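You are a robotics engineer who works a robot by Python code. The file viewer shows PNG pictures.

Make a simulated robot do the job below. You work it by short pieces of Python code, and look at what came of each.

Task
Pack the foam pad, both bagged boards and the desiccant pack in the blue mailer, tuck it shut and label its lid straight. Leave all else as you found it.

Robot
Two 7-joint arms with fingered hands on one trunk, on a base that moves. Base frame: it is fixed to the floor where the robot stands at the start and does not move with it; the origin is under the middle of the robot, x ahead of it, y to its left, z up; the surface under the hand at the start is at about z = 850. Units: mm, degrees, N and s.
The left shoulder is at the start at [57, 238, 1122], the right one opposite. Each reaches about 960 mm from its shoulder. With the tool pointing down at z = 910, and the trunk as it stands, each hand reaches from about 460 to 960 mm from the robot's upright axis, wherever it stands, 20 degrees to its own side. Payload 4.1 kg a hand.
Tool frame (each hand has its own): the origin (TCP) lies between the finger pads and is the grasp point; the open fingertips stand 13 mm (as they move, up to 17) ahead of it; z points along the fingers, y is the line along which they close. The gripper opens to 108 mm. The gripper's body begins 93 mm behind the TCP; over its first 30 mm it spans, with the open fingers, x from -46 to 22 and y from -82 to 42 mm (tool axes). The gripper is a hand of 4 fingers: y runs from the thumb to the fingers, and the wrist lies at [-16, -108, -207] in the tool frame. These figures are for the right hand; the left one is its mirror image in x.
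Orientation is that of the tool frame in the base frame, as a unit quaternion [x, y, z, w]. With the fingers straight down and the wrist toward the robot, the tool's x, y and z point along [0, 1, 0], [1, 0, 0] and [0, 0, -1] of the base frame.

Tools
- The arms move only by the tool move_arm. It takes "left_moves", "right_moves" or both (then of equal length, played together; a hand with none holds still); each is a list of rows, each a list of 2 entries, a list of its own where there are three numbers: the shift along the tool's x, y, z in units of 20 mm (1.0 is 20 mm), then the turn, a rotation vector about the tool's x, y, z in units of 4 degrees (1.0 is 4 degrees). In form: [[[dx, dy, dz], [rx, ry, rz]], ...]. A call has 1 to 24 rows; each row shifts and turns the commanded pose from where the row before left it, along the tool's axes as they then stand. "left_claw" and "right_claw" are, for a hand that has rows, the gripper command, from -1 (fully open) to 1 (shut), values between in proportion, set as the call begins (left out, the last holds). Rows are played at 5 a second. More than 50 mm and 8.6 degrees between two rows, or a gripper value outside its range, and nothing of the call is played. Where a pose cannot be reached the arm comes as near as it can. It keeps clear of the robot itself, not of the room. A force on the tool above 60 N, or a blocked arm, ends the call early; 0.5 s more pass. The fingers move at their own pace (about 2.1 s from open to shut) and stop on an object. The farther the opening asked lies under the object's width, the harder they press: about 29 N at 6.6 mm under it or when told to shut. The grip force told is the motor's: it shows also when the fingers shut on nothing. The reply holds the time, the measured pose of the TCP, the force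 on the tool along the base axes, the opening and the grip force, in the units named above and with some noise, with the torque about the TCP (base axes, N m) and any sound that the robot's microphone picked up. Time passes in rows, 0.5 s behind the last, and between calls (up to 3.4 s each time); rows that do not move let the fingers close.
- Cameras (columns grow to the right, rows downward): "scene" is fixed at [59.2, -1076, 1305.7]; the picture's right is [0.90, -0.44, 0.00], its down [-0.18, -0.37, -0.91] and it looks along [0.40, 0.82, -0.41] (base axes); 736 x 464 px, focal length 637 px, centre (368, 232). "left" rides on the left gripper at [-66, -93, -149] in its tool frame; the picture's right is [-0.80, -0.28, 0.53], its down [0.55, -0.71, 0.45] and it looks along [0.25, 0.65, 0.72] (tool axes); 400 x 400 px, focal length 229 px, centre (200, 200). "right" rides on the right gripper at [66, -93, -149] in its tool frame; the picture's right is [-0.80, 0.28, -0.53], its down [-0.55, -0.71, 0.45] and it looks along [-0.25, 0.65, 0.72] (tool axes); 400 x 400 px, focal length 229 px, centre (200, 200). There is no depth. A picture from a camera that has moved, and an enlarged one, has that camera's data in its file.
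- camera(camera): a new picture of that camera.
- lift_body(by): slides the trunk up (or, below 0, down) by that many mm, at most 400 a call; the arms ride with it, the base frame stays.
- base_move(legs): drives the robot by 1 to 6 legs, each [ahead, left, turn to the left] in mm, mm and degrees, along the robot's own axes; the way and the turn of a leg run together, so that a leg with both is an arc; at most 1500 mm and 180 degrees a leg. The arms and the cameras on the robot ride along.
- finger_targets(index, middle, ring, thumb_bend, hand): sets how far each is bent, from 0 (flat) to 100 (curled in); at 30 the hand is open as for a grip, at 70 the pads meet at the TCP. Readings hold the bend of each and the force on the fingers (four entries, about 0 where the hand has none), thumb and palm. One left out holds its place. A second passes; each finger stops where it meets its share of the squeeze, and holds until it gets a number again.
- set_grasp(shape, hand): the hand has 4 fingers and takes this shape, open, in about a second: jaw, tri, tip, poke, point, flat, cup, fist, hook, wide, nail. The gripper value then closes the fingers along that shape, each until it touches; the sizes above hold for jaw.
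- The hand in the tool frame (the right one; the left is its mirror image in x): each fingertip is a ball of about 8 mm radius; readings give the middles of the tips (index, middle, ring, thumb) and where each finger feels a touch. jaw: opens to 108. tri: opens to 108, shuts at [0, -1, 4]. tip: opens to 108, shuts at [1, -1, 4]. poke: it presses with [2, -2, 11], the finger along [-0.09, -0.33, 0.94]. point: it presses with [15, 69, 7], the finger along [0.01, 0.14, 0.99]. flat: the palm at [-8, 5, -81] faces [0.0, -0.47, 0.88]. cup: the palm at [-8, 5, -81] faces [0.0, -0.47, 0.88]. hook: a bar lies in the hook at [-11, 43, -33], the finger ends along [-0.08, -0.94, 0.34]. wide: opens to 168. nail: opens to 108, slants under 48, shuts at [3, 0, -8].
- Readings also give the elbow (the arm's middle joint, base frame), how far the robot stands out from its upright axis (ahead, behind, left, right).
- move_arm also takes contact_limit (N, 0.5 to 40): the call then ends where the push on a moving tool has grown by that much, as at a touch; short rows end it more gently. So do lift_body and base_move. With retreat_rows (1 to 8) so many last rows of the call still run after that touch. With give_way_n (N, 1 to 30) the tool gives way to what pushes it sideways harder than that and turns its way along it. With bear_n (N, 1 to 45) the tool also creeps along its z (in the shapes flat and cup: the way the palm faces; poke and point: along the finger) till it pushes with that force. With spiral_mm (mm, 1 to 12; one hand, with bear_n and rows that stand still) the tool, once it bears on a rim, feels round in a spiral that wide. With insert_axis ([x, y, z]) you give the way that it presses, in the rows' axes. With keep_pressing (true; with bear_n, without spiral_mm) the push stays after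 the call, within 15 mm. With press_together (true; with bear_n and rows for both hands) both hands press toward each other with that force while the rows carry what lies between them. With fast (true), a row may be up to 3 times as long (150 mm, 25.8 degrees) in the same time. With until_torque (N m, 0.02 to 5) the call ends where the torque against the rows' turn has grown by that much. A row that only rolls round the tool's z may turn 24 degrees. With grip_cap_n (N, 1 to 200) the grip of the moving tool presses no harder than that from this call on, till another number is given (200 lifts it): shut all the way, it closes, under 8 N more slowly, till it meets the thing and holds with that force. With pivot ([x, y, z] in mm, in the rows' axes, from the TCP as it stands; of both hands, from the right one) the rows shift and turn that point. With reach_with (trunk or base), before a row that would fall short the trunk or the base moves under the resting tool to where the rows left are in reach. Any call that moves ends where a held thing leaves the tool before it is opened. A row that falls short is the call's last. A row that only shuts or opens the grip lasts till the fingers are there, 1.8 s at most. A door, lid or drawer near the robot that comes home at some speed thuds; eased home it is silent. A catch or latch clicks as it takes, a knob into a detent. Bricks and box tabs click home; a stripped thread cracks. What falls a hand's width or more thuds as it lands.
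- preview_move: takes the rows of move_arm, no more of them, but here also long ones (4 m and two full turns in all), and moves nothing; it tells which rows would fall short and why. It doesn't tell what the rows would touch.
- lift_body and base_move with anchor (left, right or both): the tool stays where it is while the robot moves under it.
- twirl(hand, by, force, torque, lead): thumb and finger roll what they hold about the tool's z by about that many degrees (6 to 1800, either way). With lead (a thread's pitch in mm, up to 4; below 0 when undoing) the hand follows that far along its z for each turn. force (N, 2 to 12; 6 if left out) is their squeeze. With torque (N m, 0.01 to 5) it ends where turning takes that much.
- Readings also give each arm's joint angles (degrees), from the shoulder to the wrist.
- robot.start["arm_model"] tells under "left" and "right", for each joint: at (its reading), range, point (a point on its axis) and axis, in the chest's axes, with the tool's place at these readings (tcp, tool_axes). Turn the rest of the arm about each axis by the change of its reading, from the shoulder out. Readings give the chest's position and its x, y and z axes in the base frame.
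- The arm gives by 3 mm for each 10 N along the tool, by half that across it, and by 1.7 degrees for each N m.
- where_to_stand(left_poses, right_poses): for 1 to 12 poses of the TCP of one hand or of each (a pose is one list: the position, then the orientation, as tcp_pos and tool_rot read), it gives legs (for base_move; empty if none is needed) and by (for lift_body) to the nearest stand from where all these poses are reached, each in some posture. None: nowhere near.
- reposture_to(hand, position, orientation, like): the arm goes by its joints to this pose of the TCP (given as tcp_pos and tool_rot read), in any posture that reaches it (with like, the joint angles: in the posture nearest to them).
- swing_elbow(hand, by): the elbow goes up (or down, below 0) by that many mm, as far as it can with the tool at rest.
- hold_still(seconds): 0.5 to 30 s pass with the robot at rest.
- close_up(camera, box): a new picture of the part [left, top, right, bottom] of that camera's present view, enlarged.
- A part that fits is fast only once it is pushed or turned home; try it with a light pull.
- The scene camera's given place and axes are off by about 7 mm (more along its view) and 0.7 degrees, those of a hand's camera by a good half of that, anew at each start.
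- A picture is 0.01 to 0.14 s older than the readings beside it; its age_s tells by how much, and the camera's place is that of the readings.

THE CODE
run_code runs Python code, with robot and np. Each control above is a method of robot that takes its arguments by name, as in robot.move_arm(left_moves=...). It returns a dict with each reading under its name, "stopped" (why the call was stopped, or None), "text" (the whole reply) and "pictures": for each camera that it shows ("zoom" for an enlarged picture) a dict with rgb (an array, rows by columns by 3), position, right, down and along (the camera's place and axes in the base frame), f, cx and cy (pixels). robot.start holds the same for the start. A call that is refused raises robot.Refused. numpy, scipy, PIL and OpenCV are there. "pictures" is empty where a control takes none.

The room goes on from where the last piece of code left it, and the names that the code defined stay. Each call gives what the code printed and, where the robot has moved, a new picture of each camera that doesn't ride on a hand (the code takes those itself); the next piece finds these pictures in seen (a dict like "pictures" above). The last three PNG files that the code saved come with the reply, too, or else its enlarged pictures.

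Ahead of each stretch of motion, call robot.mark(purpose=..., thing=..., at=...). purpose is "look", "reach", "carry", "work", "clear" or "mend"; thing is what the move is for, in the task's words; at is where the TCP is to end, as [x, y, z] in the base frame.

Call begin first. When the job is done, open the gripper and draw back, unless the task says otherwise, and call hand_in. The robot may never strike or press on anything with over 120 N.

Request:
begin()

```text
The code runs in /workdir/runs/start0.
clock: 0.0
left_tcp_pos: [99.3, 198.3, 316.7]
left_tool_rot: [0.426, 0.825, -0.371, 0.017]
left_ft_force: [-0.2, 1.0, -0.1]
left_torque: [-0.07, 0.0, 0.01]
left_grip_width: 107.8
left_finger_force: 0.0
left_shape: jaw
left_bend: [30.0, 30.0, 30.0, 30.0]
left_finger forces: [0.0, 0.1, 0.0, 0.0, 0.0, 0.0]
left_fingertips: [[-9.3, 61.1, 4.5], [10.3, 62.5, 3.9], [28.0, 62.6, -0.1], [6.7, -61.5, 2.3]]
left_joint angles: [-35.9, 6.2, -13.3, 83.3, 27.1, -37.6, 26.6]
left_elbow: [-139.9, 255.6, 793.3]
right_tcp_pos: [451.1, -297.6, 1067.3]
right_tool_rot: [0.706, 0.708, 0.0, -0.001]
right_ft_force: [0.2, -0.6, 0.5]
right_torque: [-0.02, -0.03, -0.02]
right_grip_width: 107.6
right_finger_force: 0.1
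right_shape: jaw
right_bend: [30.0, 30.0, 30.0, 30.0]
right_finger forces: [0.0, 0.0, 0.0, 0.0, 0.1, 0.0]
right_fingertips: [[9.5, 61.1, 4.3], [-9.5, 61.1, 4.7], [-27.7, 61.4, -0.3], [-7.0, -61.2, 1.9]]
right_joint angles: [46.8, 83.1, -8.3, 128.9, -97.8, 96.5, -127.5]
right_elbow: [225.6, -594.0, 1145.0]
trunk travel left (down, up): [-625.0, 315.0]
robot x, y, heading: [0.1, 4.1, -0.0]
stands out: [533.0, 289.0, 354.0, 674.0]
chest position: [2.5, -0.9, 1117.6]
chest axes: [[1.0, 0.0, -0.0012], [0.0, 1.0, 0.0012], [0.0012, -0.0012, 1.0]]
at 0 s; pictures: scene
```

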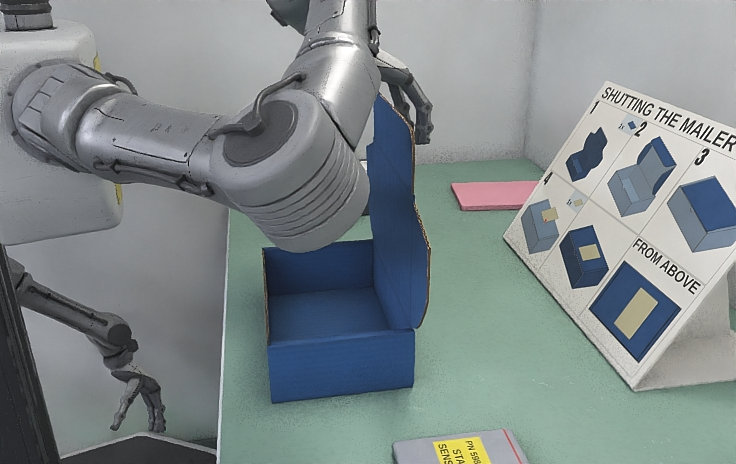

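```python
from PIL import Image
import json
def save(p,name,scale=1):
    im=Image.fromarray(np.asarray(p['rgb']).astype(np.uint8))
    if scale!=1: im=im.resize((int(im.width*scale),int(im.height*scale)),Image.LANCZOS)
    im.save(name)
r=robot.camera(camera='right'); pr=r['pictures']['right']; save(pr,'right.png',2)
r=robot.camera(camera='left'); pl=r['pictures']['left']; save(pl,'left.png',2)
r=robot.close_up(camera='scene',box=[490,70,736,400]); save(r['pictures']['zoom'],'card.png')
print({k:v for k,v in pr.items() if k!='rgb'})
print(robot.start.keys())
print(robot.start['arm_model'])
```

```text
{'position': array([ 359.1, -232.7, 1217. ]), 'right': array([ 0.2846, -0.798 ,  0.5312]), 'down': array([-0.7057, -0.5495, -0.4472]), 'along': array([ 0.6488, -0.2477, -0.7195]), 'f': 229.0, 'cx': 200.0, 'cy': 200.0, 'age_s': 0.047}
dict_keys(['stopped', 'text', 'clock', 'left_tcp_pos', 'left_tool_rot', 'left_ft_force', 'left_torque', 'left_grip_width', 'left_finger_force', 'left_shape', 'left_bend', 'left_finger forces', 'left_fingertips', 'left_joint angles', 'left_elbow', 'right_tcp_pos', 'right_tool_rot', 'right_ft_force', 'right_torque', 'right_grip_width', 'right_finger_force', 'right_shape', 'right_bend', 'right_finger forces', 'right_fingertips', 'right_joint angles', 'right_elbow', 'trunk travel left (down, up)', 'robot x, y, heading', 'stands out', 'chest position', 'chest axes', 'pictures', 'arm_model'])
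{'left': {'at': [-35.94, 6.21, -13.29, 83.27, 27.14, -37.6, 26.65], 'range': [[-66.0, 170.0], [-23.0, 147.0], [-147.0, 147.0], [2.0, 144.0], [-164.0, 164.0], [-115.0, 115.0], [-172.0, 172.0]], 'point': [[68.6, 167.0, 0.2], [55.9, 239.4, 4.0], [-10.2, 245.3, -89.7], [-138.7, 257.4, -326.7], [-81.4, 253.8, -420.9], [69.7, 301.9, -592.6], [80.9, 286.1, -644.1]], 'axis': [[0.0004, -0.9557, -0.2944], [0.8103, 0.1728, -0.56], [0.5752, -0.052, 0.8163], [-0.0773, -0.997, -0.009], [-0.7413, 0.0514, 0.6692], [0.2353, -0.9139, 0.3309], [-0.2038, 0.2865, 0.9362]], 'slides': [False, False, False, False, False, False, False], 'tcp': [98.6, 199.3, -801.1], 'tool_axes': [[-0.6365, 0.6877, -0.3491], [0.7167, 0.3603, -0.5971], [-0.2849, -0.6302, -0.7222]]}, 'right': {'at': [46.79, 83.09, -8.26, 128.93, -97.83, 96.54, -127.47], 'range': [[-66.0, 170.0], [-23.0, 147.0], [-147.0, 147.0], [2.0, 144.0], [-164.0, 164.0], [-115.0, 115.0], [-172.0, 172.0]], 'point': [[68.6, -164.3, 0.6], [84.5, -235.9, 7.2], [118.6, -345.5, 7.7], [222.8, -593.7, 27.4], [289.1, -529.0, 87.0], [340.7, -312.2, 157.7], [373.8, -312.3, 113.7]], 'axis': [[-0.0004, -0.955, 0.2967], [-0.6838, -0.2162, -0.6969], [0.2975, -0.9547, 0.0043], [-0.5611, -0.1713, 0.8098], [0.4139, 0.7892, 0.4537], [-0.6338, 0.6076, -0.4788], [0.6021, -0.0011, -0.7984]], 'slides': [False, False, False, False, False, False, False], 'tcp': [449.0, -296.3, -49.3], 'tool_axes': [[-0.0001, 1.0, -0.0015], [1.0, 0.0001, 0.0003], [0.0003, -0.0015, -1.0]]}}
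at 0 s; pictures: right.png, left.png, card.png
```

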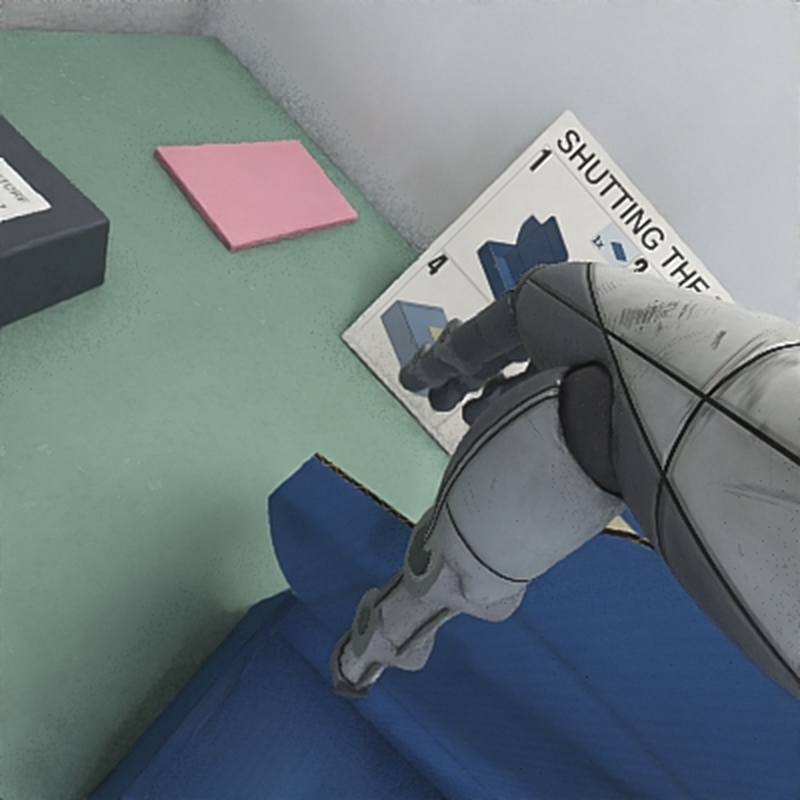

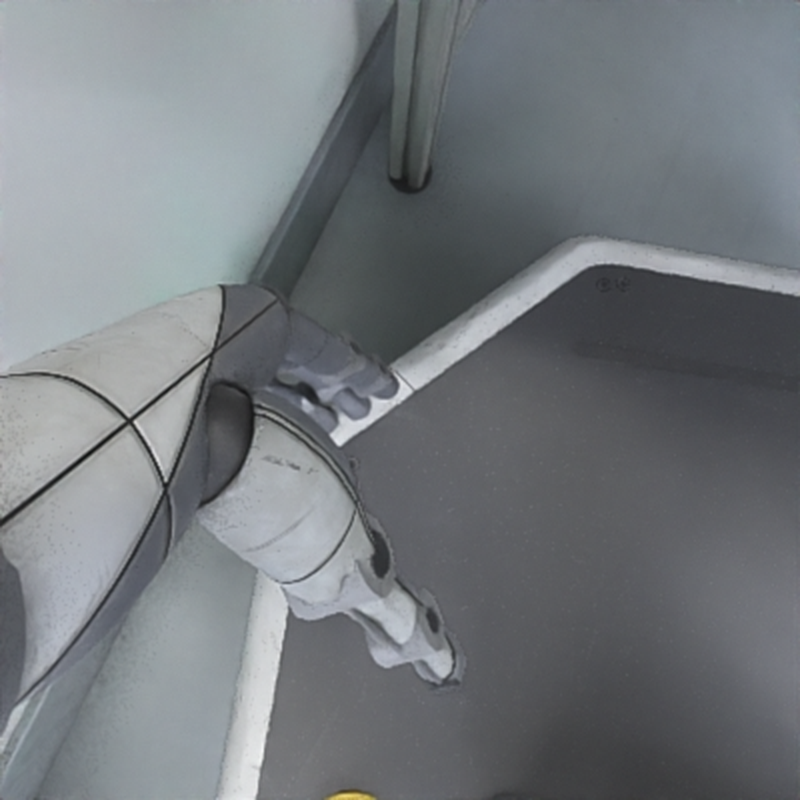

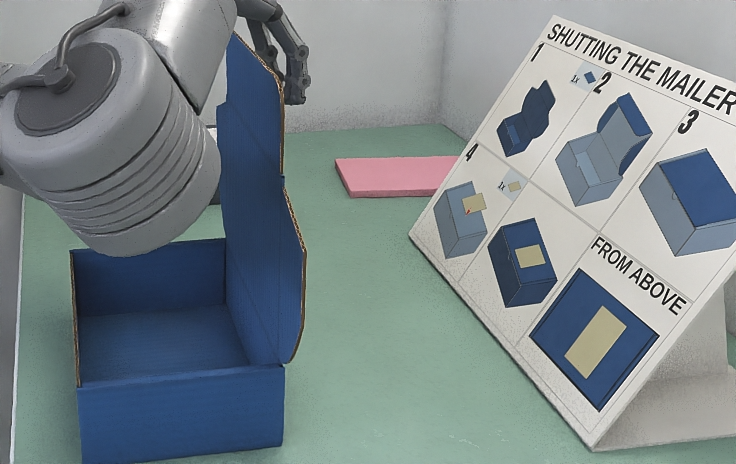

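```python
def zoom(cam,box,name):
    r=robot.close_up(camera=cam,box=box); p=r['pictures']['zoom']; save(p,name); return p
z1=zoom('scene',[555,105,695,225],'z1.png')
z2=zoom('scene',[610,130,736,270],'z2.png')
z3=zoom('scene',[500,170,700,370],'z3.png')
print({k:v for k,v in z1.items() if k!='rgb'}, z1['rgb'].shape)
```

```text
{'position': array([   59.2, -1076. ,  1305.7]), 'right': array([ 0.8987, -0.4385,  0.    ]), 'down': array([-0.1817, -0.3725, -0.9101]), 'along': array([ 0.399 ,  0.8179, -0.4145]), 'f': 2464.7, 'cx': -625.7, 'cy': 491.1, 'age_s': 0.052} (464, 736, 3)
at 0 s; pictures: z1.png, z2.png, z3.png
```

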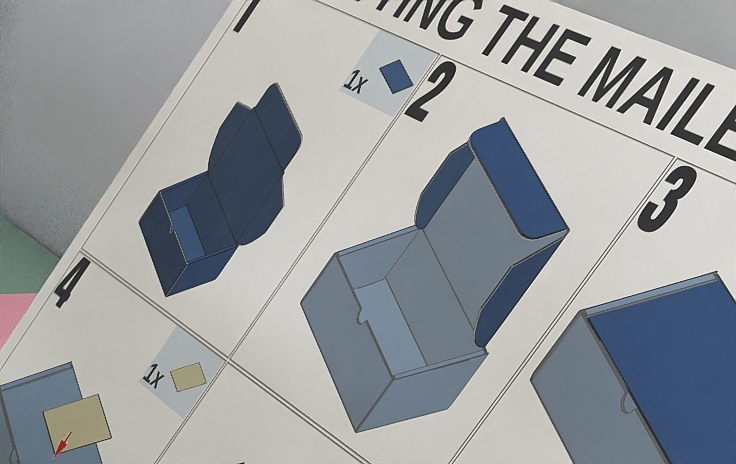

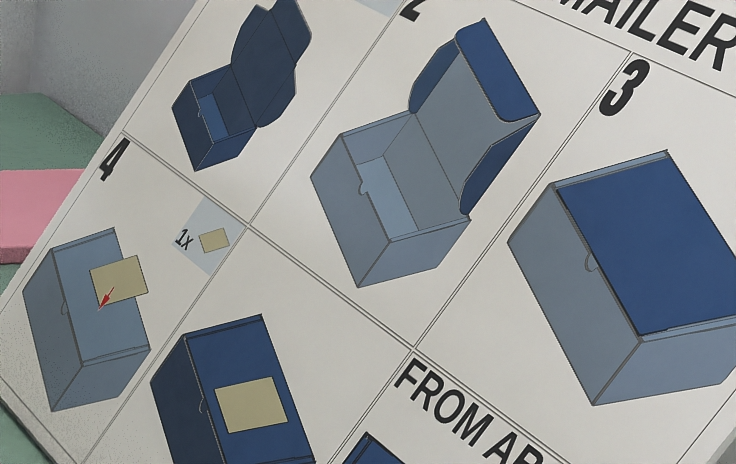

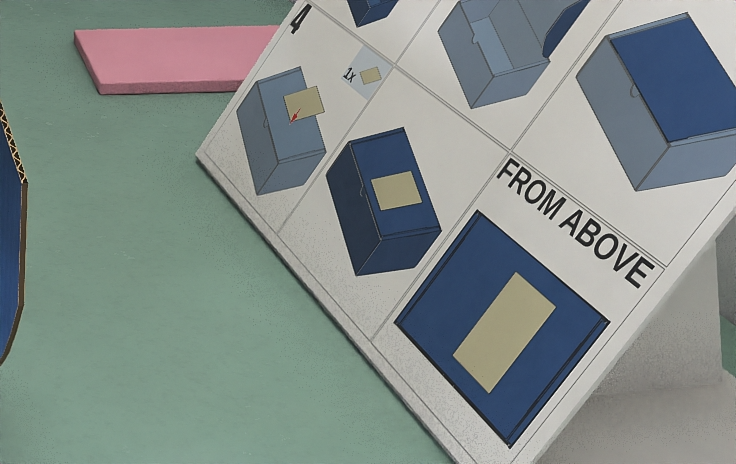

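```python
z4=zoom('scene',[230,220,470,420],'z4.png')
z5=zoom('scene',[380,380,540,464],'z5.png')
z6=zoom('scene',[330,60,500,260],'z6.png')
```

```text
at 0 s; pictures: z4.png, z5.png, z6.png
```

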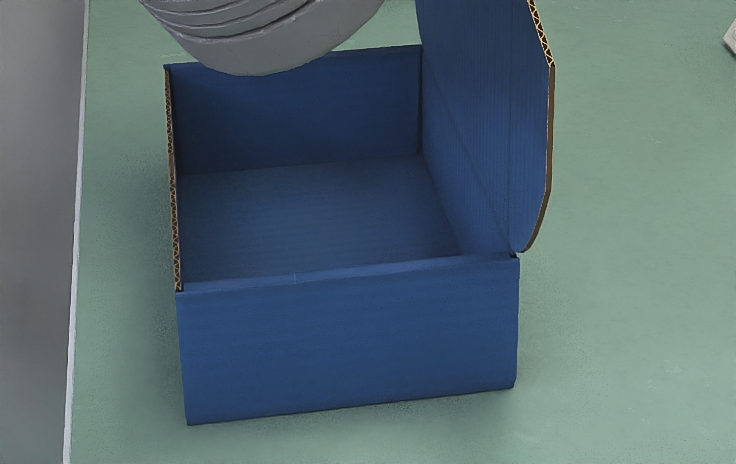

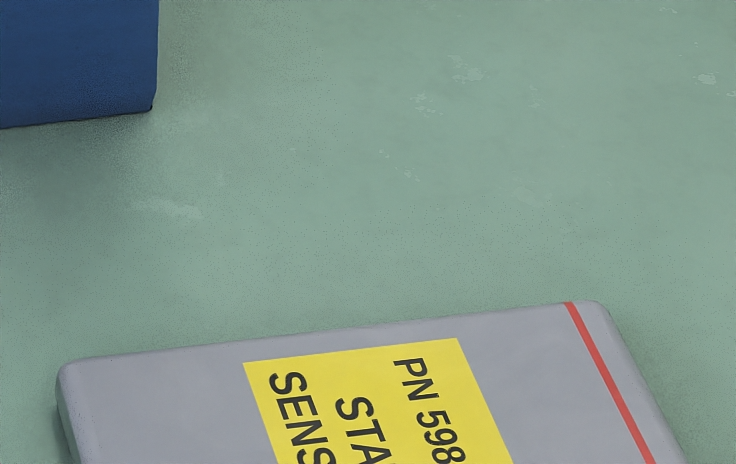

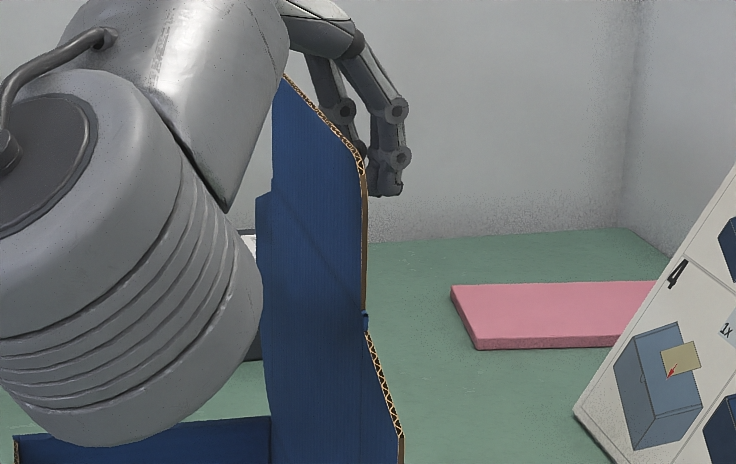

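```python
from scipy.spatial.transform import Rotation as Rot
np.set_printoptions(precision=1,suppress=True)
def ray(p,u,v):
    d=p['along']+p['right']*(u-p['cx'])/p['f']+p['down']*(v-p['cy'])/p['f']
    return np.array(p['position'],float),d/np.linalg.norm(d)
def onz(p,u,v,z=850):
    o,d=ray(p,u,v); return o+d*(z-o[2])/d[2]
def proj(p,X):
    X=np.asarray(X,float)-p['position']
    zz=X@p['along']
    return np.stack([p['cx']+p['f']*(X@p['right'])/zz,p['cy']+p['f']*(X@p['down'])/zz],-1)
def tri(obs):
    A=np.zeros((3,3));b=np.zeros(3)
    for p,u,v in obs:
        o,d=ray(p,u,v);M=np.eye(3)-np.outer(d,d);A+=M;b+=M@o
    X=np.linalg.solve(A,b)
    return X,[float(np.linalg.norm(np.cross(X-ray(p,u,v)[0],ray(p,u,v)[1]))) for p,u,v in obs]
def height(p,u,v,xy):
    o,d=ray(p,u,v); t=np.dot(np.array(xy[:2])-o[:2],d[:2])/np.dot(d[:2],d[:2]); return o+t*d
sc0=robot.start['pictures']['scene']
A=onz(z4,187,425);B=onz(z4,515,387);print('front-right bottom',A,'back right bottom',B,np.linalg.norm(A-B))
At=height(z4,176,292,A);Bt=height(z4,519,257,B);print(At,Bt)
h=At[2]
for uv in [(164,66),(421,45)]: print(onz(z4,*uv,h))
print('inner floor',onz(z4,177,175,853),onz(z4,420,153,853))
print('table edge',onz(z4,86,2),onz(z4,69,460))
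print('table far', onz(sc0,525,158), onz(sc0,420,163))
print('foam',[onz(z6,*uv,z) for uv,z in [((451,286),860),((476,338),860),((477,350),850)]])
print('foam r',[onz(pr,u/2,v/2,860) for u,v in [(156,147),(300,141),(358,215),(231,246)]])
print('bag',onz(z5,58,365,862),onz(z5,606,300,862))
print('card',onz(sc0,503,238),onz(sc0,636,391),onz(sc0,735,380))
print('dark box',onz(pr,104/2,282/2),onz(pr,0,326/2),height(pr,108/2,220/2,onz(pr,104/2,282/2)))
print('lid corner',tri([(z6,283,75),(pr,317/2,455/2)]))
```

```text
front-right bottom [ 207.7 -533.9  850. ] back right bottom [ 359.5 -576.8  850. ] 157.69032858957797
[ 207.5 -533.8  924.4] [ 359.2 -576.6  924.5]
[ 272.4 -309.   924.4]
[ 421.3 -349.3  924.4]
inner floor [ 273.8 -314.3  853. ] [ 418.2 -354.6  853. ]
table edge [294.  -23.8 850. ] [ 152.1 -533.5  850. ]
table far [1005.7   35.3  850. ] [768.7 110.1 850. ]
foam [array([743.4, -56. , 860. ]), array([ 695.7, -166.9,  860. ]), array([ 696.5, -168.3,  850. ])]
foam r [array([778.3,  -5.4, 860. ]), array([963.1, -87.3, 860. ]), array([ 910.6, -203.9,  860. ]), array([ 723.5, -124.7,  860. ])]
bag [ 291.1 -655.3  862. ] [ 407.7 -690.1  862. ]
card [ 692.2 -298.8  850. ] [ 578.8 -692.   850. ] [ 695.8 -727.3  850. ]
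dark box [609.6 -74.1 850. ] [529. -55. 850.] [608.7 -72.8 921.2]
lid corner (array([ 451.8, -263.6, 1100.1]), [21.349516239698396, 21.349516239698787])
at 0 s; pictures: none, as the robot has not moved
```

```python
r1=zoom('right',[0,0,200,200],'r1.png')
r2=zoom('right',[150,40,350,240],'r2.png')
r3=zoom('right',[40,200,240,400],'r3.png')
print(r1['rgb'].shape,r1['f'])
```

```text
(400, 400, 3) 458.1
at 0 s; pictures: r1.png, r2.png, r3.png
```

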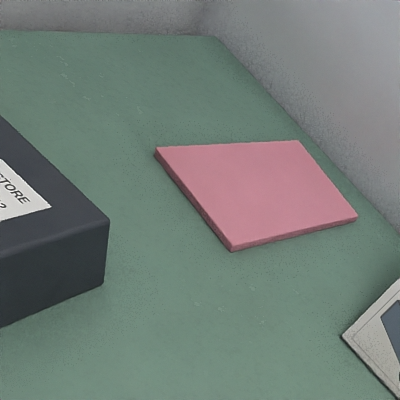

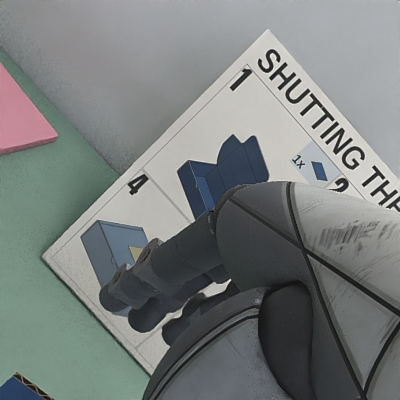

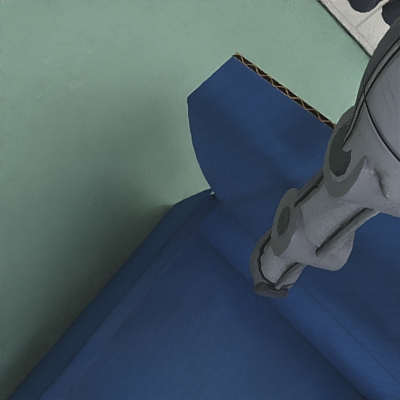

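```python
def onplane(p,u,v,P0,n):
    o,d=ray(p,u,v); return o+d*np.dot(np.array(P0)-o,n)/np.dot(d,n)
ang=np.radians(-15.6); N=np.array([np.cos(ang),np.sin(ang),0]); T=np.array([-np.sin(ang),np.cos(ang),0])
for uv in [(365,315),(362,160),(355,150)]:
    X=onplane(z6,*uv,Bt+8*T,T); print(X,(X-Bt)@N,X[2]-Bt[2])
for uv in [(272,192),(273,95)]:
    X=onplane(z6,*uv,Bt+226*T,T); print(X,(X-Bt)@N,X[2]-Bt[2])
for nm,obs in dict(cardbl=[(sc0,503,238),(r2,42,257)],cardtl=[(sc0,606,81),(r2,268,29)],foam1=[(z6,451,286),(r1,156,147)],foam2=[(z6,477,350),(r1,231,251)],tab=[(z6,625,228),(r1,216,36)],hinge=[(z4,421,45),(r3,212,192)]).items():
    print(nm,tri(obs))
s=robot.start
Rr=Rot.from_quat(s['right_tool_rot']); 
tips=np.array(s['right_tcp_pos'])+Rr.apply(s['right_fingertips']); print(tips); print(proj(z6,tips)); print(proj(r3,tips),proj(r2,tips))
```

```text
[ 357.3 -567.8 1077.4] -4.189428496675684 152.90025556333399
[ 354.1 -566.9 1145.1] -7.513082433107889 220.5720558428318
[ 351.2 -566.1 1149.4] -10.554276183642932 224.8640880920559
[ 417.4 -358.3 1067.8] -2.6132694316415677 143.29165449913444
[ 417.8 -358.3 1122.4] -2.2616620395532285 197.8910278502526
cardbl (array([ 722.4, -268.5,  836.3]), [6.723576855383783, 6.723576855383872])
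cardtl (array([ 859.5, -313. , 1108.9]), [7.706875771265123, 7.7068757712653015])
foam1 (array([791.4,   5.9, 838.2]), [8.165030547757343, 8.165030547757409])
foam2 (array([ 737. , -119.7,  830.1]), [7.6342037198063375, 7.634203719806578])
tab (array([1069.3,  100.5,  830.9]), [10.31914101124182, 10.319141011241879])
hinge (array([ 440.8, -317.9,  908.7]), [3.7391924239651497, 3.7391924239650085])
[[ 512.2 -287.9 1062.9]
 [ 512.2 -306.9 1062.5]
 [ 512.6 -325.1 1067.5]
 [ 389.9 -304.8 1065.5]]
[[357.2 151.6]
 [372.5 159.5]
 [388.4 158.6]
 [188.7 178.2]]
[[331.8 -18. ]
 [361.5   3.6]
 [395.7  18.6]
 [275.7 267. ]] [[111.8 302. ]
 [141.5 323.6]
 [175.7 338.6]
 [ 55.7 587. ]]
at 0 s; pictures: none, as the robot has not moved
```

```python
print({k:v for k,v in pl.items() if k!='rgb'})
print('leg',onz(pl,410/2,185/2,0),'wall',onz(pl,400/2,85/2,0),onz(pl,285/2,290/2,0),onz(pl,30/2,790/2,0))
for z in (150,200,250):
    print(z,[onz(pl,u/2,v/2,z) for u,v in [(585,236),(799,268),(260,570),(218,799)]])
print([onz(sc0,u,v,200) for u,v in [(150,432),(215,450),(60,457)]])
print(robot.start['text'])
import inspect
print([m for m in dir(robot) if not m.startswith('_')])
```

```text
{'position': array([117.6, 213.6, 502. ]), 'right': array([ 0.2, -1. ,  0.1]), 'down': array([-1. , -0.2, -0.1]), 'along': array([ 0.1, -0. , -1. ]), 'f': 229.0, 'cx': 200.0, 'cy': 200.0, 'age_s': 0.017}
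leg [416.3 217.5   0. ] wall [536.3 247.8   0. ] [269.1 335.8   0. ] [-267.8  489.7    0. ]
150 [array([310.8,  68.1, 150. ]), array([ 316.5, -116.9,  150. ]), array([ 12.8, 280. , 150. ]), array([-144.3,  280.5,  150. ])]
200 [array([283.3,  88.8, 200. ]), array([288.2, -70. , 200. ]), array([ 27.7, 270.5, 200. ]), array([-107.1,  271. ,  200. ])]
250 [array([255.9, 109.5, 250. ]), array([260., -23., 250.]), array([ 42.6, 261.1, 250. ]), array([-69.9, 261.5, 250. ])]
[array([113.9, 268.1, 200. ]), array([243.7, 136.3, 200. ]), array([-90.2, 274. , 200. ])]
clock: 0.0
left_tcp_pos: [99.3, 198.3, 316.7]
left_tool_rot: [0.426, 0.825, -0.371, 0.017]
left_ft_force: [-0.2, 1.0, -0.1]
left_torque: [-0.07, 0.0, 0.01]
left_grip_width: 107.8
left_finger_force: 0.0
left_shape: jaw
left_bend: [30.0, 30.0, 30.0, 30.0]
left_finger forces: [0.0, 0.1, 0.0, 0.0, 0.0, 0.0]
left_fingertips: [[-9.3, 61.1, 4.5], [10.3, 62.5, 3.9], [28.0, 62.6, -0.1], [6.7, -61.5, 2.3]]
left_joint angles: [-35.9, 6.2, -13.3, 83.3, 27.1, -37.6, 26.6]
left_elbow: [-139.9, 255.6, 793.3]
right_tcp_pos: [451.1, -297.6, 1067.3]
right_tool_rot: [0.706, 0.708, 0.0, -0.001]
right_ft_force: [0.2, -0.6, 0.5]
right_torque: [-0.02, -0.03, -0.02]
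right_grip_width: 107.6
right_finger_force: 0.1
right_shape: jaw
right_bend: [30.0, 30.0, 30.0, 30.0]
right_finger forces: [0.0, 0.0, 0.0, 0.0, 0.1, 0.0]
right_fingertips: [[9.5, 61.1, 4.3], [-9.5, 61.1, 4.7], [-27.7, 61.4, -0.3], [-7.0, -61.2, 1.9]]
right_joint angles: [46.8, 83.1, -8.3, 128.9, -97.8, 96.5, -127.5]
right_elbow: [225.6, -594.0, 1145.0]
trunk travel left (down, up): [-625.0, 315.0]
robot x, y, heading: [0.1, 4.1, -0.0]
stands out: [533.0, 289.0, 354.0, 674.0]
chest position: [2.5, -0.9, 1117.6]
chest axes: [[1.0, 0.0, -0.0012], [0.0, 1.0, 0.0012], [0.0012, -0.0012, 1.0]]
['Refused', 'start']
at 0 s; pictures: none, as the robot has not moved
```

```python
from scipy.optimize import least_squares
AM=robot.start['arm_model']
S=dict(robot.start)
def upd(r):
    for k,v in r.items():
        if k not in('pictures',): S[k]=v
    return r
def fk(hand,q,chest=None,axes=None):
    m=AM[hand]; R=np.eye(3); t=np.zeros(3); pts=[]
    for i in range(7):
        p=R@np.array(m['point'][i])+t; a=R@np.array(m['axis'][i]); a/=np.linalg.norm(a)
        pts.append(p)
        Ri=Rot.from_rotvec(a*np.radians(q[i]-m['at'][i])).as_matrix()
        R=Ri@R; t=Ri@(t-p)+p
    tcp=R@np.array(m['tcp'])+t; Rt=R@np.array(m['tool_axes']).T
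    C=np.array(S['chest position'] if chest is None else chest); Ca=np.array(S['chest axes'] if axes is None else axes).T
    return C+Ca@tcp, Ca@Rt, np.array([C+Ca@p for p in pts])
def pose(hand): return np.array(S[hand+'_tcp_pos'],float), Rot.from_quat(S[hand+'_tool_rot'])
DOWN=Rot.from_matrix(np.array([[0,1,0],[1,0,0],[0,0,-1]]).T)
def RZ(a): return Rot.from_euler('z',a,degrees=True)
def RV(ax,a): return Rot.from_rotvec(np.array(ax,float)/np.linalg.norm(ax)*np.radians(a))
def W(n,t,z): return n*N+t*T+np.array([0,0,z])
def NT(X): X=np.asarray(X,float); return np.stack([X@N,X@T,X[...,2]],-1)
def rows_from(p0,R0,poses):
    rows=[];p,R=p0,R0
    for p1,R1 in poses:
        d=R.inv().apply(p1-p)/20; rv=np.degrees((R.inv()*R1).as_rotvec())/4
        rows.append([[float(x) for x in d],[float(x) for x in rv]]); p,R=p1,R1
    return rows
from scipy.spatial.transform import Slerp
from scipy.interpolate import PchipInterpolator
def path(p0,R0,wps,step=40,astep=7.5,n=None,smooth=True,ease=True):
    P=[np.array(p0,float)]+[np.array(w[0],float) for w in wps]; Rs=[R0]+[w[1] for w in wps]
    c=[0]
    for i in range(1,len(P)):
        c.append(c[-1]+max(np.linalg.norm(P[i]-P[i-1])/step,np.degrees((Rs[i-1].inv()*Rs[i]).magnitude())/astep,1e-3))
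    c=np.array(c); sl=Slerp(c,Rot.concatenate(Rs))
    if smooth and len(P)>2: f=PchipInterpolator(c,np.array(P))
    else: f=lambda s: np.array([np.interp(s,c,np.array(P)[:,k]) for k in range(3)]).T
    m=n or int(np.ceil(c[-1]-1e-6))+(1 if ease and c[-1]>2 else 0)
    m=max(m,1)
    while True:
        w=np.ones(m)
        if ease and m>3: w[0]=0.6; w[-1]=0.5
        s=np.clip(np.cumsum(w)/w.sum()*c[-1],0,c[-1])
        out=[(np.array(f(np.array([x]))[0]),sl(x)) for x in s]
        rr=rows_from(np.array(p0,float),R0,out)
        if all(np.linalg.norm(a)*20<49 and np.linalg.norm(b)*4<8.5 for a,b in rr): return out
        m+=1
def show(r,hands=('left','right'),full=False):
    if full: print(r['text']); return
    print('t',r.get('clock'),'stopped:',r.get('stopped'))
    known=('clock','left_','right_','trunk travel','robot x','stands out','chest ')
    for l in r['text'].split('\n'):
        if not l.startswith(known): print('  >',l)
    for h in hands:
        if h+'_tcp_pos' in r:
            F=np.array(r[h+'_ft_force'])
            print(h,'NT',NT(r[h+'_tcp_pos']),'F(nt)',NT(F),'w',r[h+'_grip_width'],'gf',r[h+'_finger_force'],'ff',r[h+'_finger forces'],'q',r[h+'_joint angles'],'elb',NT(r[h+'_elbow']))
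for h in('left','right'):
    p,R,pts=fk(h,S[h+'_joint angles']); print(p,S[h+'_tcp_pos'],pts[3],S[h+'_elbow'])
p,R,pts=fk('left',S['right_joint angles']);print(p,R.round(2),pts)
p0,R0=pose('right')
ps=path(p0,R0,[(p0+[0,10,160],R0),(np.array([400,-420,1240]),RZ(-30)*R0)])
rr=rows_from(p0,R0,ps);print(len(rr))
print(robot.preview_move(right_moves=rr)['text'])
```

```text
[100.9 199.3 316.7] [99.3, 198.3, 316.7] [-136.3  256.9  791.2] [-139.9, 255.6, 793.3]
[ 451.5 -297.1 1067.4] [451.1, -297.6, 1067.3] [ 225.3 -594.6 1144.1] [225.6, -594.0, 1145.0]
[ 451.7  297.9 1067.3] [[ 0.  1. -0.]
 [ 1. -0. -0.]
 [-0. -0. -1.]] [[  71.1  166.1 1117.9]
 [  87.   237.7 1124.5]
 [ 121.2  347.3 1124.8]
 [ 225.3  595.5 1144. ]
 [ 291.8  530.8 1203.7]
 [ 343.7  314.2 1274.4]
 [ 376.8  314.1 1230.4]]
10
every row is in reach
right fingertips at the last pose, as now bent (base frame): [[456.0, -442.0, 1237.0], [447.0, -459.0, 1237.0], [438.0, -475.0, 1241.0], [342.0, -395.0, 1239.0]]
at 0 s; pictures: scene
```

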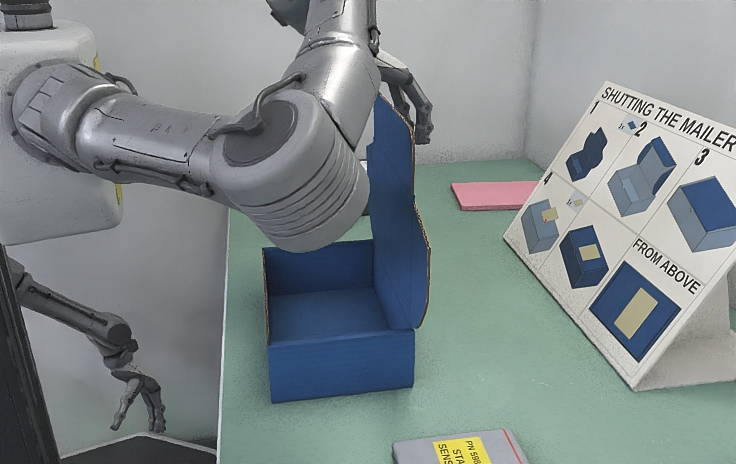

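```python
def base_leg(n,t,hd=-15.6):
    x,y,h=S['robot x, y, heading']; tgt=W(n,t,0); d=np.array([tgt[0]-x,tgt[1]-y,0]); th=hd-h
    l=RZ(-(h+th/2)).apply(d); k=np.sinc(np.radians(th)/2/np.pi)
    return [float(l[0]/k),float(l[1]/k),float(th)]
robot.mark(purpose='reach',thing='blue mailer',at=[451,-298,1217])
r=upd(robot.lift_body(by=150)); show(r)
leg=base_leg(-150,-330); print(leg)
robot.mark(purpose='reach',thing='blue mailer',at=[float(x) for x in W(301,-628,1217)])
r=upd(robot.base_move(legs=[leg])); show(r,full=True)
pr2=robot.camera(camera='right')['pictures']['right']; save(pr2,'right.png',2)
```

```text
t 2.4 stopped: None
left NT [ 41.9 217.8 465.3] F(nt) [ 0.1  0.  -1. ] w 107.8 gf 0.0 ff [0.1, 0.1, 0.1, 0.0, 0.0, 0.0] q [-36.0, 6.2, -13.3, 83.3, 26.9, -37.7, 26.8] elb [-201.7  207.4  942.9]
right NT [ 515.4 -165.1 1216.2] F(nt) [ 0.2 -0.3 -0.1] w 107.6 gf 0.1 ff [0.1, 0.1, 0.0, 0.0, 0.0, 0.0] q [47.1, 83.1, -8.5, 128.8, -97.7, 96.5, -127.4] elb [ 376.6 -513.1 1291.6]
[-193.53820700971946, -311.6267567926212, -15.6]
clock: 5.2
left_tcp_pos: [-87.4, -119.7, 466.1]
left_tool_rot: [0.534, 0.759, -0.37, -0.034]
left_ft_force: [0.6, 0.2, -0.5]
left_torque: [-0.01, -0.01, 0.01]
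left_grip_width: 107.8
left_finger_force: 0.1
left_shape: jaw
left_bend: [30.0, 30.0, 30.0, 30.0]
left_finger forces: [0.0, 0.1, 0.0, 0.1, 0.1, 0.0]
left_fingertips: [[-9.3, 61.1, 4.5], [10.3, 62.5, 3.9], [28.0, 62.6, -0.1], [6.7, -61.5, 2.3]]
left_joint angles: [-36.1, 6.2, -13.3, 83.5, 26.9, -37.8, 26.9]
left_elbow: [-299.6, 3.3, 941.6]
right_tcp_pos: [114.5, -696.3, 1216.5]
right_tool_rot: [0.798, 0.603, 0.001, -0.003]
right_ft_force: [-0.4, -0.2, 0.5]
right_torque: [0.0, 0.01, 0.01]
right_grip_width: 107.6
right_finger_force: 0.1
right_shape: jaw
right_bend: [30.0, 30.0, 30.0, 30.0]
right_finger forces: [0.0, 0.0, 0.0, 0.0, 0.0, 0.0]
right_fingertips: [[9.5, 61.1, 4.3], [-9.5, 61.1, 4.7], [-27.7, 61.4, -0.3], [-7.0, -61.2, 1.9]]
right_joint angles: [46.8, 83.2, -8.3, 128.8, -97.6, 96.4, -127.5]
right_elbow: [-187.0, -916.5, 1294.9]
trunk travel left (down, up): [-774.0, 166.0]
robot x, y, heading: [-239.8, -280.8, -16.0]
stands out: [533.0, 289.0, 353.0, 675.0]
chest position: [-237.2, -286.3, 1267.9]
chest axes: [[0.9616, -0.2746, -0.0007], [0.2746, 0.9616, 0.0018], [0.0002, -0.002, 1.0]]
at 5 s; pictures: scene, right.png
```

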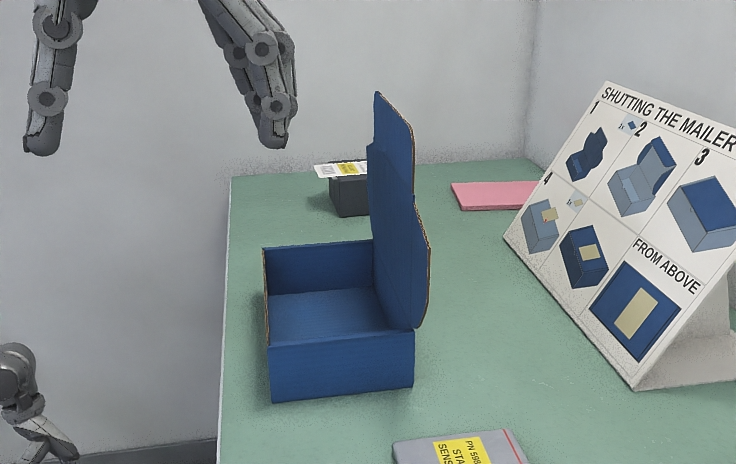

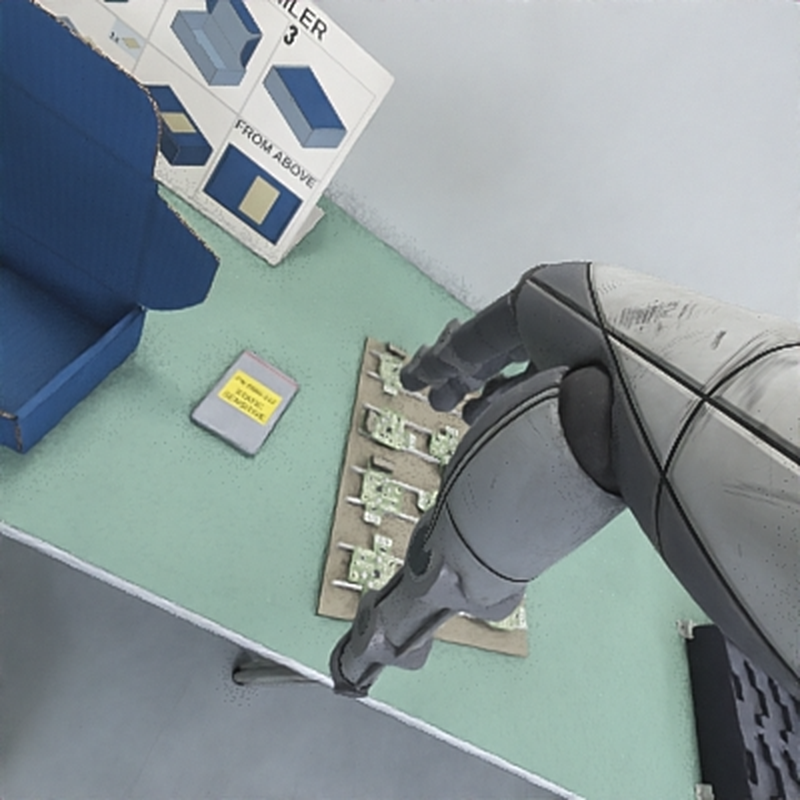

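```python
za=zoom('scene',[300,140,400,225],'a.png')
rb=zoom('right',[80,160,170,250],'b.png'); save(rb,'b.png',2)
rc=zoom('right',[150,150,300,340],'c.png'); save(rc,'c.png',2)
sc1=seen['scene']
print([NT(onz(pr2,u/2,v/2)) for u,v in [(0,520),(580,797),(320,613),(367,337),(527,655),(690,625),(330,195),(470,310),(277,265)]])
```

```text
[array([ 291.1, -451.9,  850. ]), array([  286.1, -1167.8,   850. ]), array([ 340.5, -757.3,  850. ]), array([ 741.1, -661. ,  850. ]), array([  411.5, -1059.9,   850. ]), array([  610.2, -1447.7,   850. ]), array([ 996. , -474.7,  850. ]), array([ 980.3, -822.5,  850. ]), array([ 756.4, -485.5,  850. ])]
at 5 s; pictures: a.png, b.png, c.png
```

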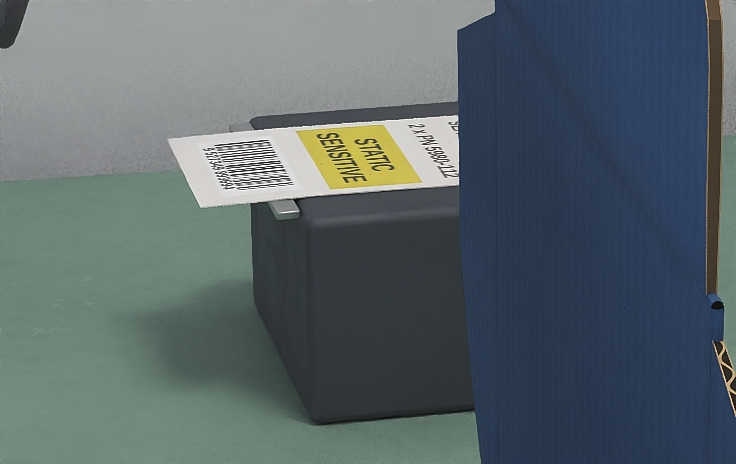

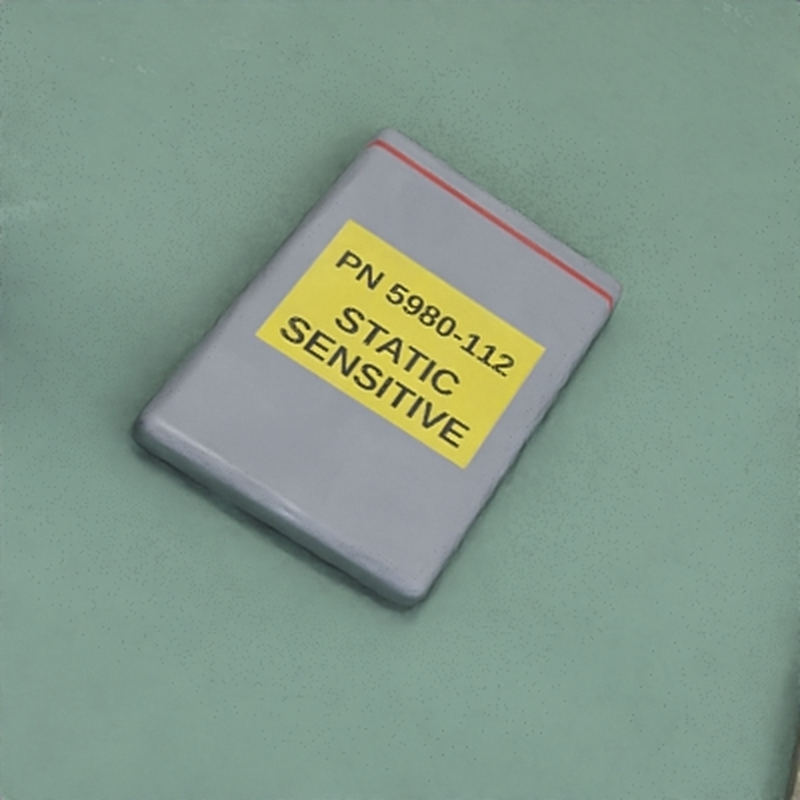

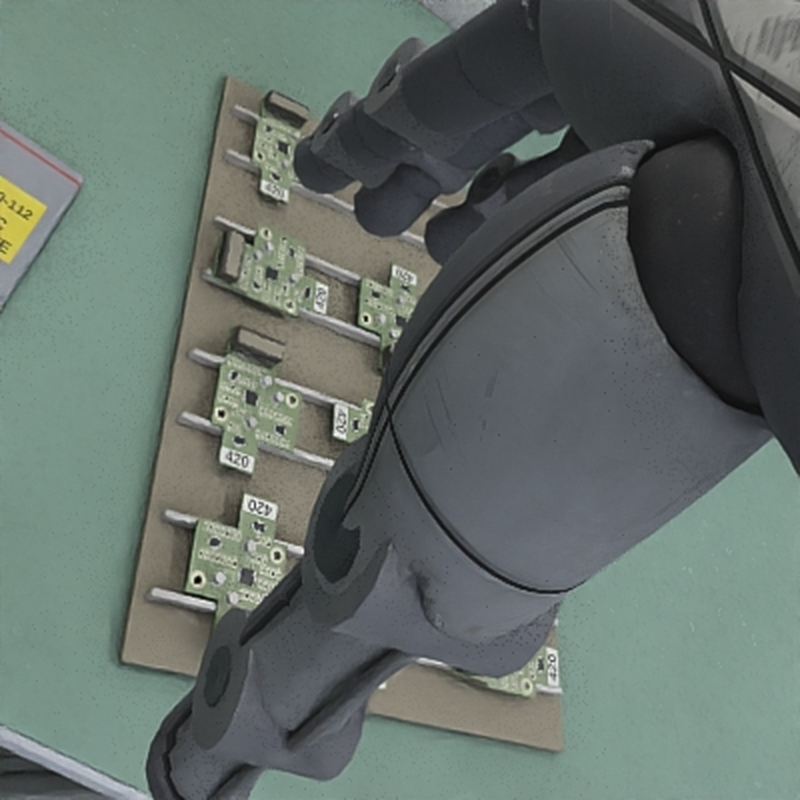

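```python
import cv2
def ortho(p,n0,n1,t0,t1,z=850,res=1.0):
    ns=np.arange(n1,n0,-res); ts=np.arange(t1,t0,-res)
    nn,tt=np.meshgrid(ns,ts,indexing='ij')
    X=nn[...,None]*N+tt[...,None]*T+np.array([0,0,z])
    uv=proj(p,X).astype(np.float32); zz=(X-p['position'])@p['along']; uv[zz<=0]=-100
    return cv2.remap(np.asarray(p['rgb']).astype(np.uint8),uv[...,0]-0.5,uv[...,1]-0.5,cv2.INTER_CUBIC)
def grid(im,n0,n1,t0,t1,res,g=100):
    im=im.copy()
    for n in np.arange(np.ceil(n0/g)*g,n1,g):
        y=int(round((n1-n)/res)); cv2.line(im,(0,y),(8,y),(255,0,0),1); cv2.putText(im,str(int(n)),(10,y+4),0,0.35,(255,255,0),1)
    for t in np.arange(np.ceil(t0/g)*g,t1,g):
        x=int(round((t1-t)/res)); cv2.line(im,(x,0),(x,8),(255,0,0),1); cv2.putText(im,str(int(t)),(x-10,20),0,0.35,(255,255,0),1)
    return im
b=(250,1050,-1300,420)
ims=[grid(ortho(p,*b,res=2),*b,2) for p in (sc1,pr,pr2)]
Image.fromarray(np.vstack(ims)).save('o.png')
```

```text
at 5 s; pictures: o.png
```

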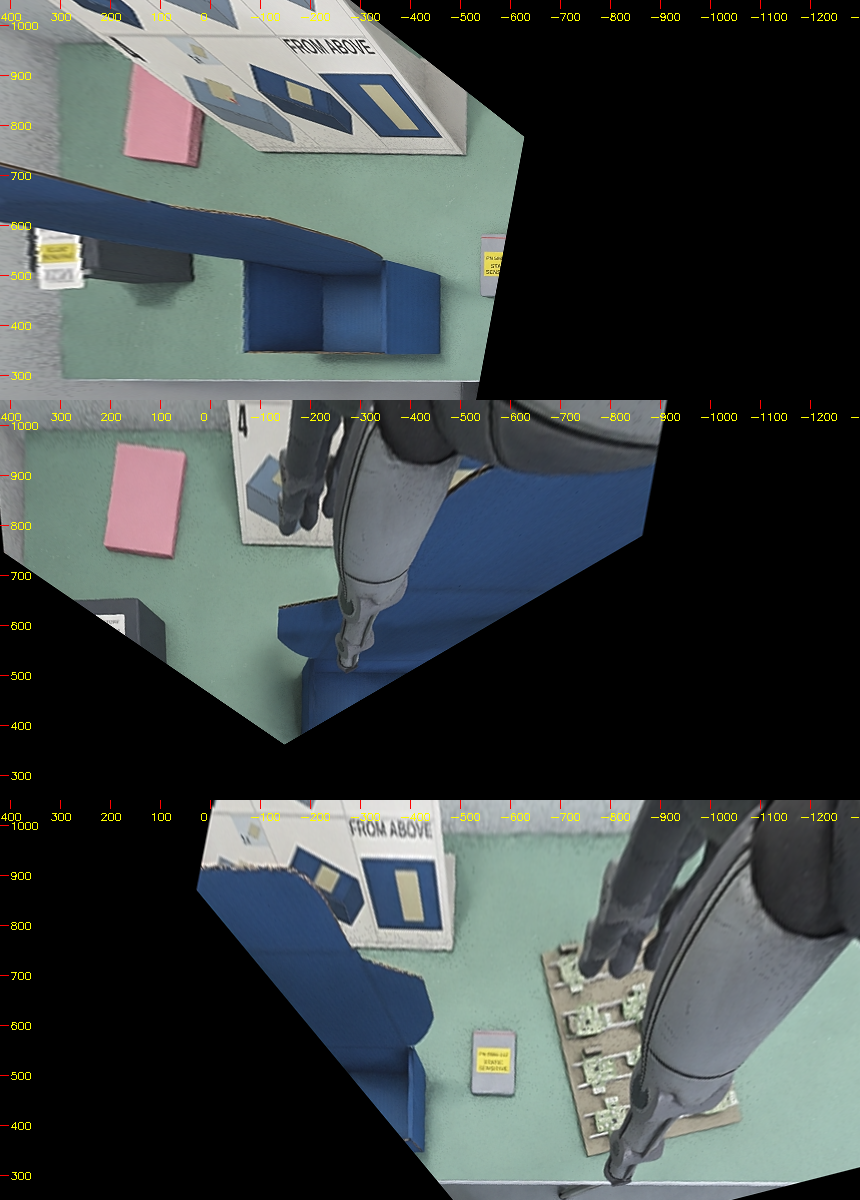

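```python
RT=RZ(-15.6)
def ORI(yaw=0,pitch=0,roll=0):
    # yaw about z (0: y along N); pitch>0: fingers (z) tilt toward +y(tool); roll: about tool y
    return RT*RZ(yaw)*DOWN*Rot.from_euler('x',-pitch,degrees=True)*Rot.from_euler('y',roll,degrees=True)
def chest_at(n,t,z,hd=-15.6):
    R=RZ(hd).as_matrix(); return W(n,t,z)+R@np.array([2.5,-4,0]),R.T
def ik(hand,p,R,q0,chest=None,axes=None,wq=0.02):
    lo,hi=np.array(AM[hand]['range']).T
    q0=np.clip(np.array(q0,float),lo+3,hi-3)
    def res(q):
        a,Rt,_=fk(hand,q,chest,axes)
        return np.r_[a-p,np.degrees((Rot.from_matrix(Rt)*R.inv()).as_rotvec())*3,wq*(q-q0)]
    s=least_squares(res,q0,bounds=(lo+2,hi-2))
    return s.x,np.linalg.norm(s.fun[:6])
def iks(hand,p,R,chest=None,axes=None,k=12,seed=0):
    rg=np.random.default_rng(seed); lo,hi=np.array(AM[hand]['range']).T; out=[]
    for i in range(k):
        q0=np.array([rg.uniform(0,70),rg.uniform(10,80),rg.uniform(-60,60),rg.uniform(40,120),rg.uniform(-150,150),rg.uniform(-90,90),rg.uniform(-150,150)])
        q,e=ik(hand,p,R,q0,chest,axes,wq=0.005); out.append((e,q))
    out.sort(key=lambda x:round(x[0]/3)); return out
print('leg',NT(onz(pr2,120,339,0)))
for nm,p,R,ch in [('foam +84',W(850,128,860),ORI(84),chest_at(90,-150,1120)),('foam -96',W(850,128,860),ORI(-96),chest_at(90,-150,1120)),('foam near +84',W(790,134,860),ORI(84),chest_at(60,-200,1150)),('look',W(300,20,1180),ORI(45),(None,None))]:
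    print(nm)
    for e,q in iks('left',p,R,*ch)[:6]:
        print('  ',round(e,1),q,'elb',NT(fk('left',q,*ch)[2][3]))
def P7(p,R): return [float(x) for x in p]+[float(x) for x in R.as_quat()]
try:
    print(robot.where_to_stand(left_poses=[P7(W(850,128,860),ORI(84))])['text'])
except Exception as e: print(e)
```

```text
leg [ 342.  -922.9    0. ]
foam +84
   0.0 [  56.8    3.6   18.    71.2  133.3  113.  -119.3] elb [509.2  59.9 934.3]
   0.0 [  68.3   33.1  -40.3   56.6 -155.1  113.   -80.2] elb [ 537.7  198.  1048.1]
   0.0 [ 71.1 -14.2  55.8  49.8 -80.6 -89.2  71.8] elb [509.5 -59.9 993.3]
   0.0 [  68.9   35.2  -62.5   71.8   46.4 -113.   125.3] elb [ 534.4  205.6 1045.3]
   0.0 [  73.1   36.   -53.5   54.3 -142.1  108.5  -74.9] elb [ 542.1  203.4 1079.1]
   0.0 [ 68.4 -12.5  47.4  50.  -73.9 -92.6  72.4] elb [509.4 -47.9 981.9]
foam -96
   0.0 [  85.4   38.4 -138.4   25.5    9.6   82.8   64.2] elb [ 544.1  210.3 1124.2]
   0.9 [  89.3   27.4 -145.    12.  -162.   -90.2 -105.2] elb [ 562.4  137.3 1126.5]
   0.0 [  83.3   17.8   76.2   14.1  -23.  -103.2 -106. ] elb [ 563.5  125.1 1114. ]
   0.0 [ 74.7  31.7 -36.4   5.  -89.   96.4  69.4] elb [ 550.9  178.2 1087.8]
   0.0 [  73.2   30.1    4.7    7.4 -129.7   99.    69.8] elb [ 547.7  189.  1087.1]
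   0.9 [  89.3   27.4 -145.    12.  -162.   -90.3 -105.2] elb [ 562.4  137.3 1126.5]
foam near +84
   0.0 [  48.7    7.7   16.9   79.6  137.9  113.  -122.4] elb [452.5  49.4 924.2]
   0.0 [  60.    39.3  -36.8   66.3 -155.8  113.   -81. ] elb [ 476.   201.1 1046. ]
   0.0 [ 66.6 -15.2  59.7  59.5 -81.5 -83.6  63.9] elb [ 467.6 -106.1  995.1]
   0.0 [  60.4   41.2  -57.7   80.1   41.7 -113.   124.1] elb [ 472.1  207.  1043.8]
   0.0 [  67.    43.8  -53.9   63.7 -140.1  106.8  -73.2] elb [ 484.   210.7 1091.4]
   0.0 [ 63.4 -13.4  51.5  59.7 -75.4 -87.5  64.7] elb [465.4 -92.6 981.1]
look
   0.0 [  55.5   86.3  -26.3  130.3 -107.6  113.   -86.5] elb [  77.8  252.  1323.4]
   0.0 [  78.5  -21.    55.9  131.1  -74.9 -104.8  -34.1] elb [ 252.9 -299.4 1177.4]
   0.0 [  78.5  -21.    55.9  131.1  -74.9 -104.8  -34.1] elb [ 252.9 -299.4 1177.4]
   0.0 [-12.3 143.1  15.1 125.5 -87.9  59.9 -79.9] elb [  -6.   126.9 1568.7]
   0.0 [-11.4 145.   13.  125.5 -87.   57.6 -80. ] elb [  -7.1  116.9 1576.3]
   0.0 [-11.4 145.   13.  125.5 -87.   57.6 -80. ] elb [  -7.1  116.9 1576.3]
legs: [[375.0, 75.0, 0.0]]
by: 0.0
at 5 s; pictures: scene
```

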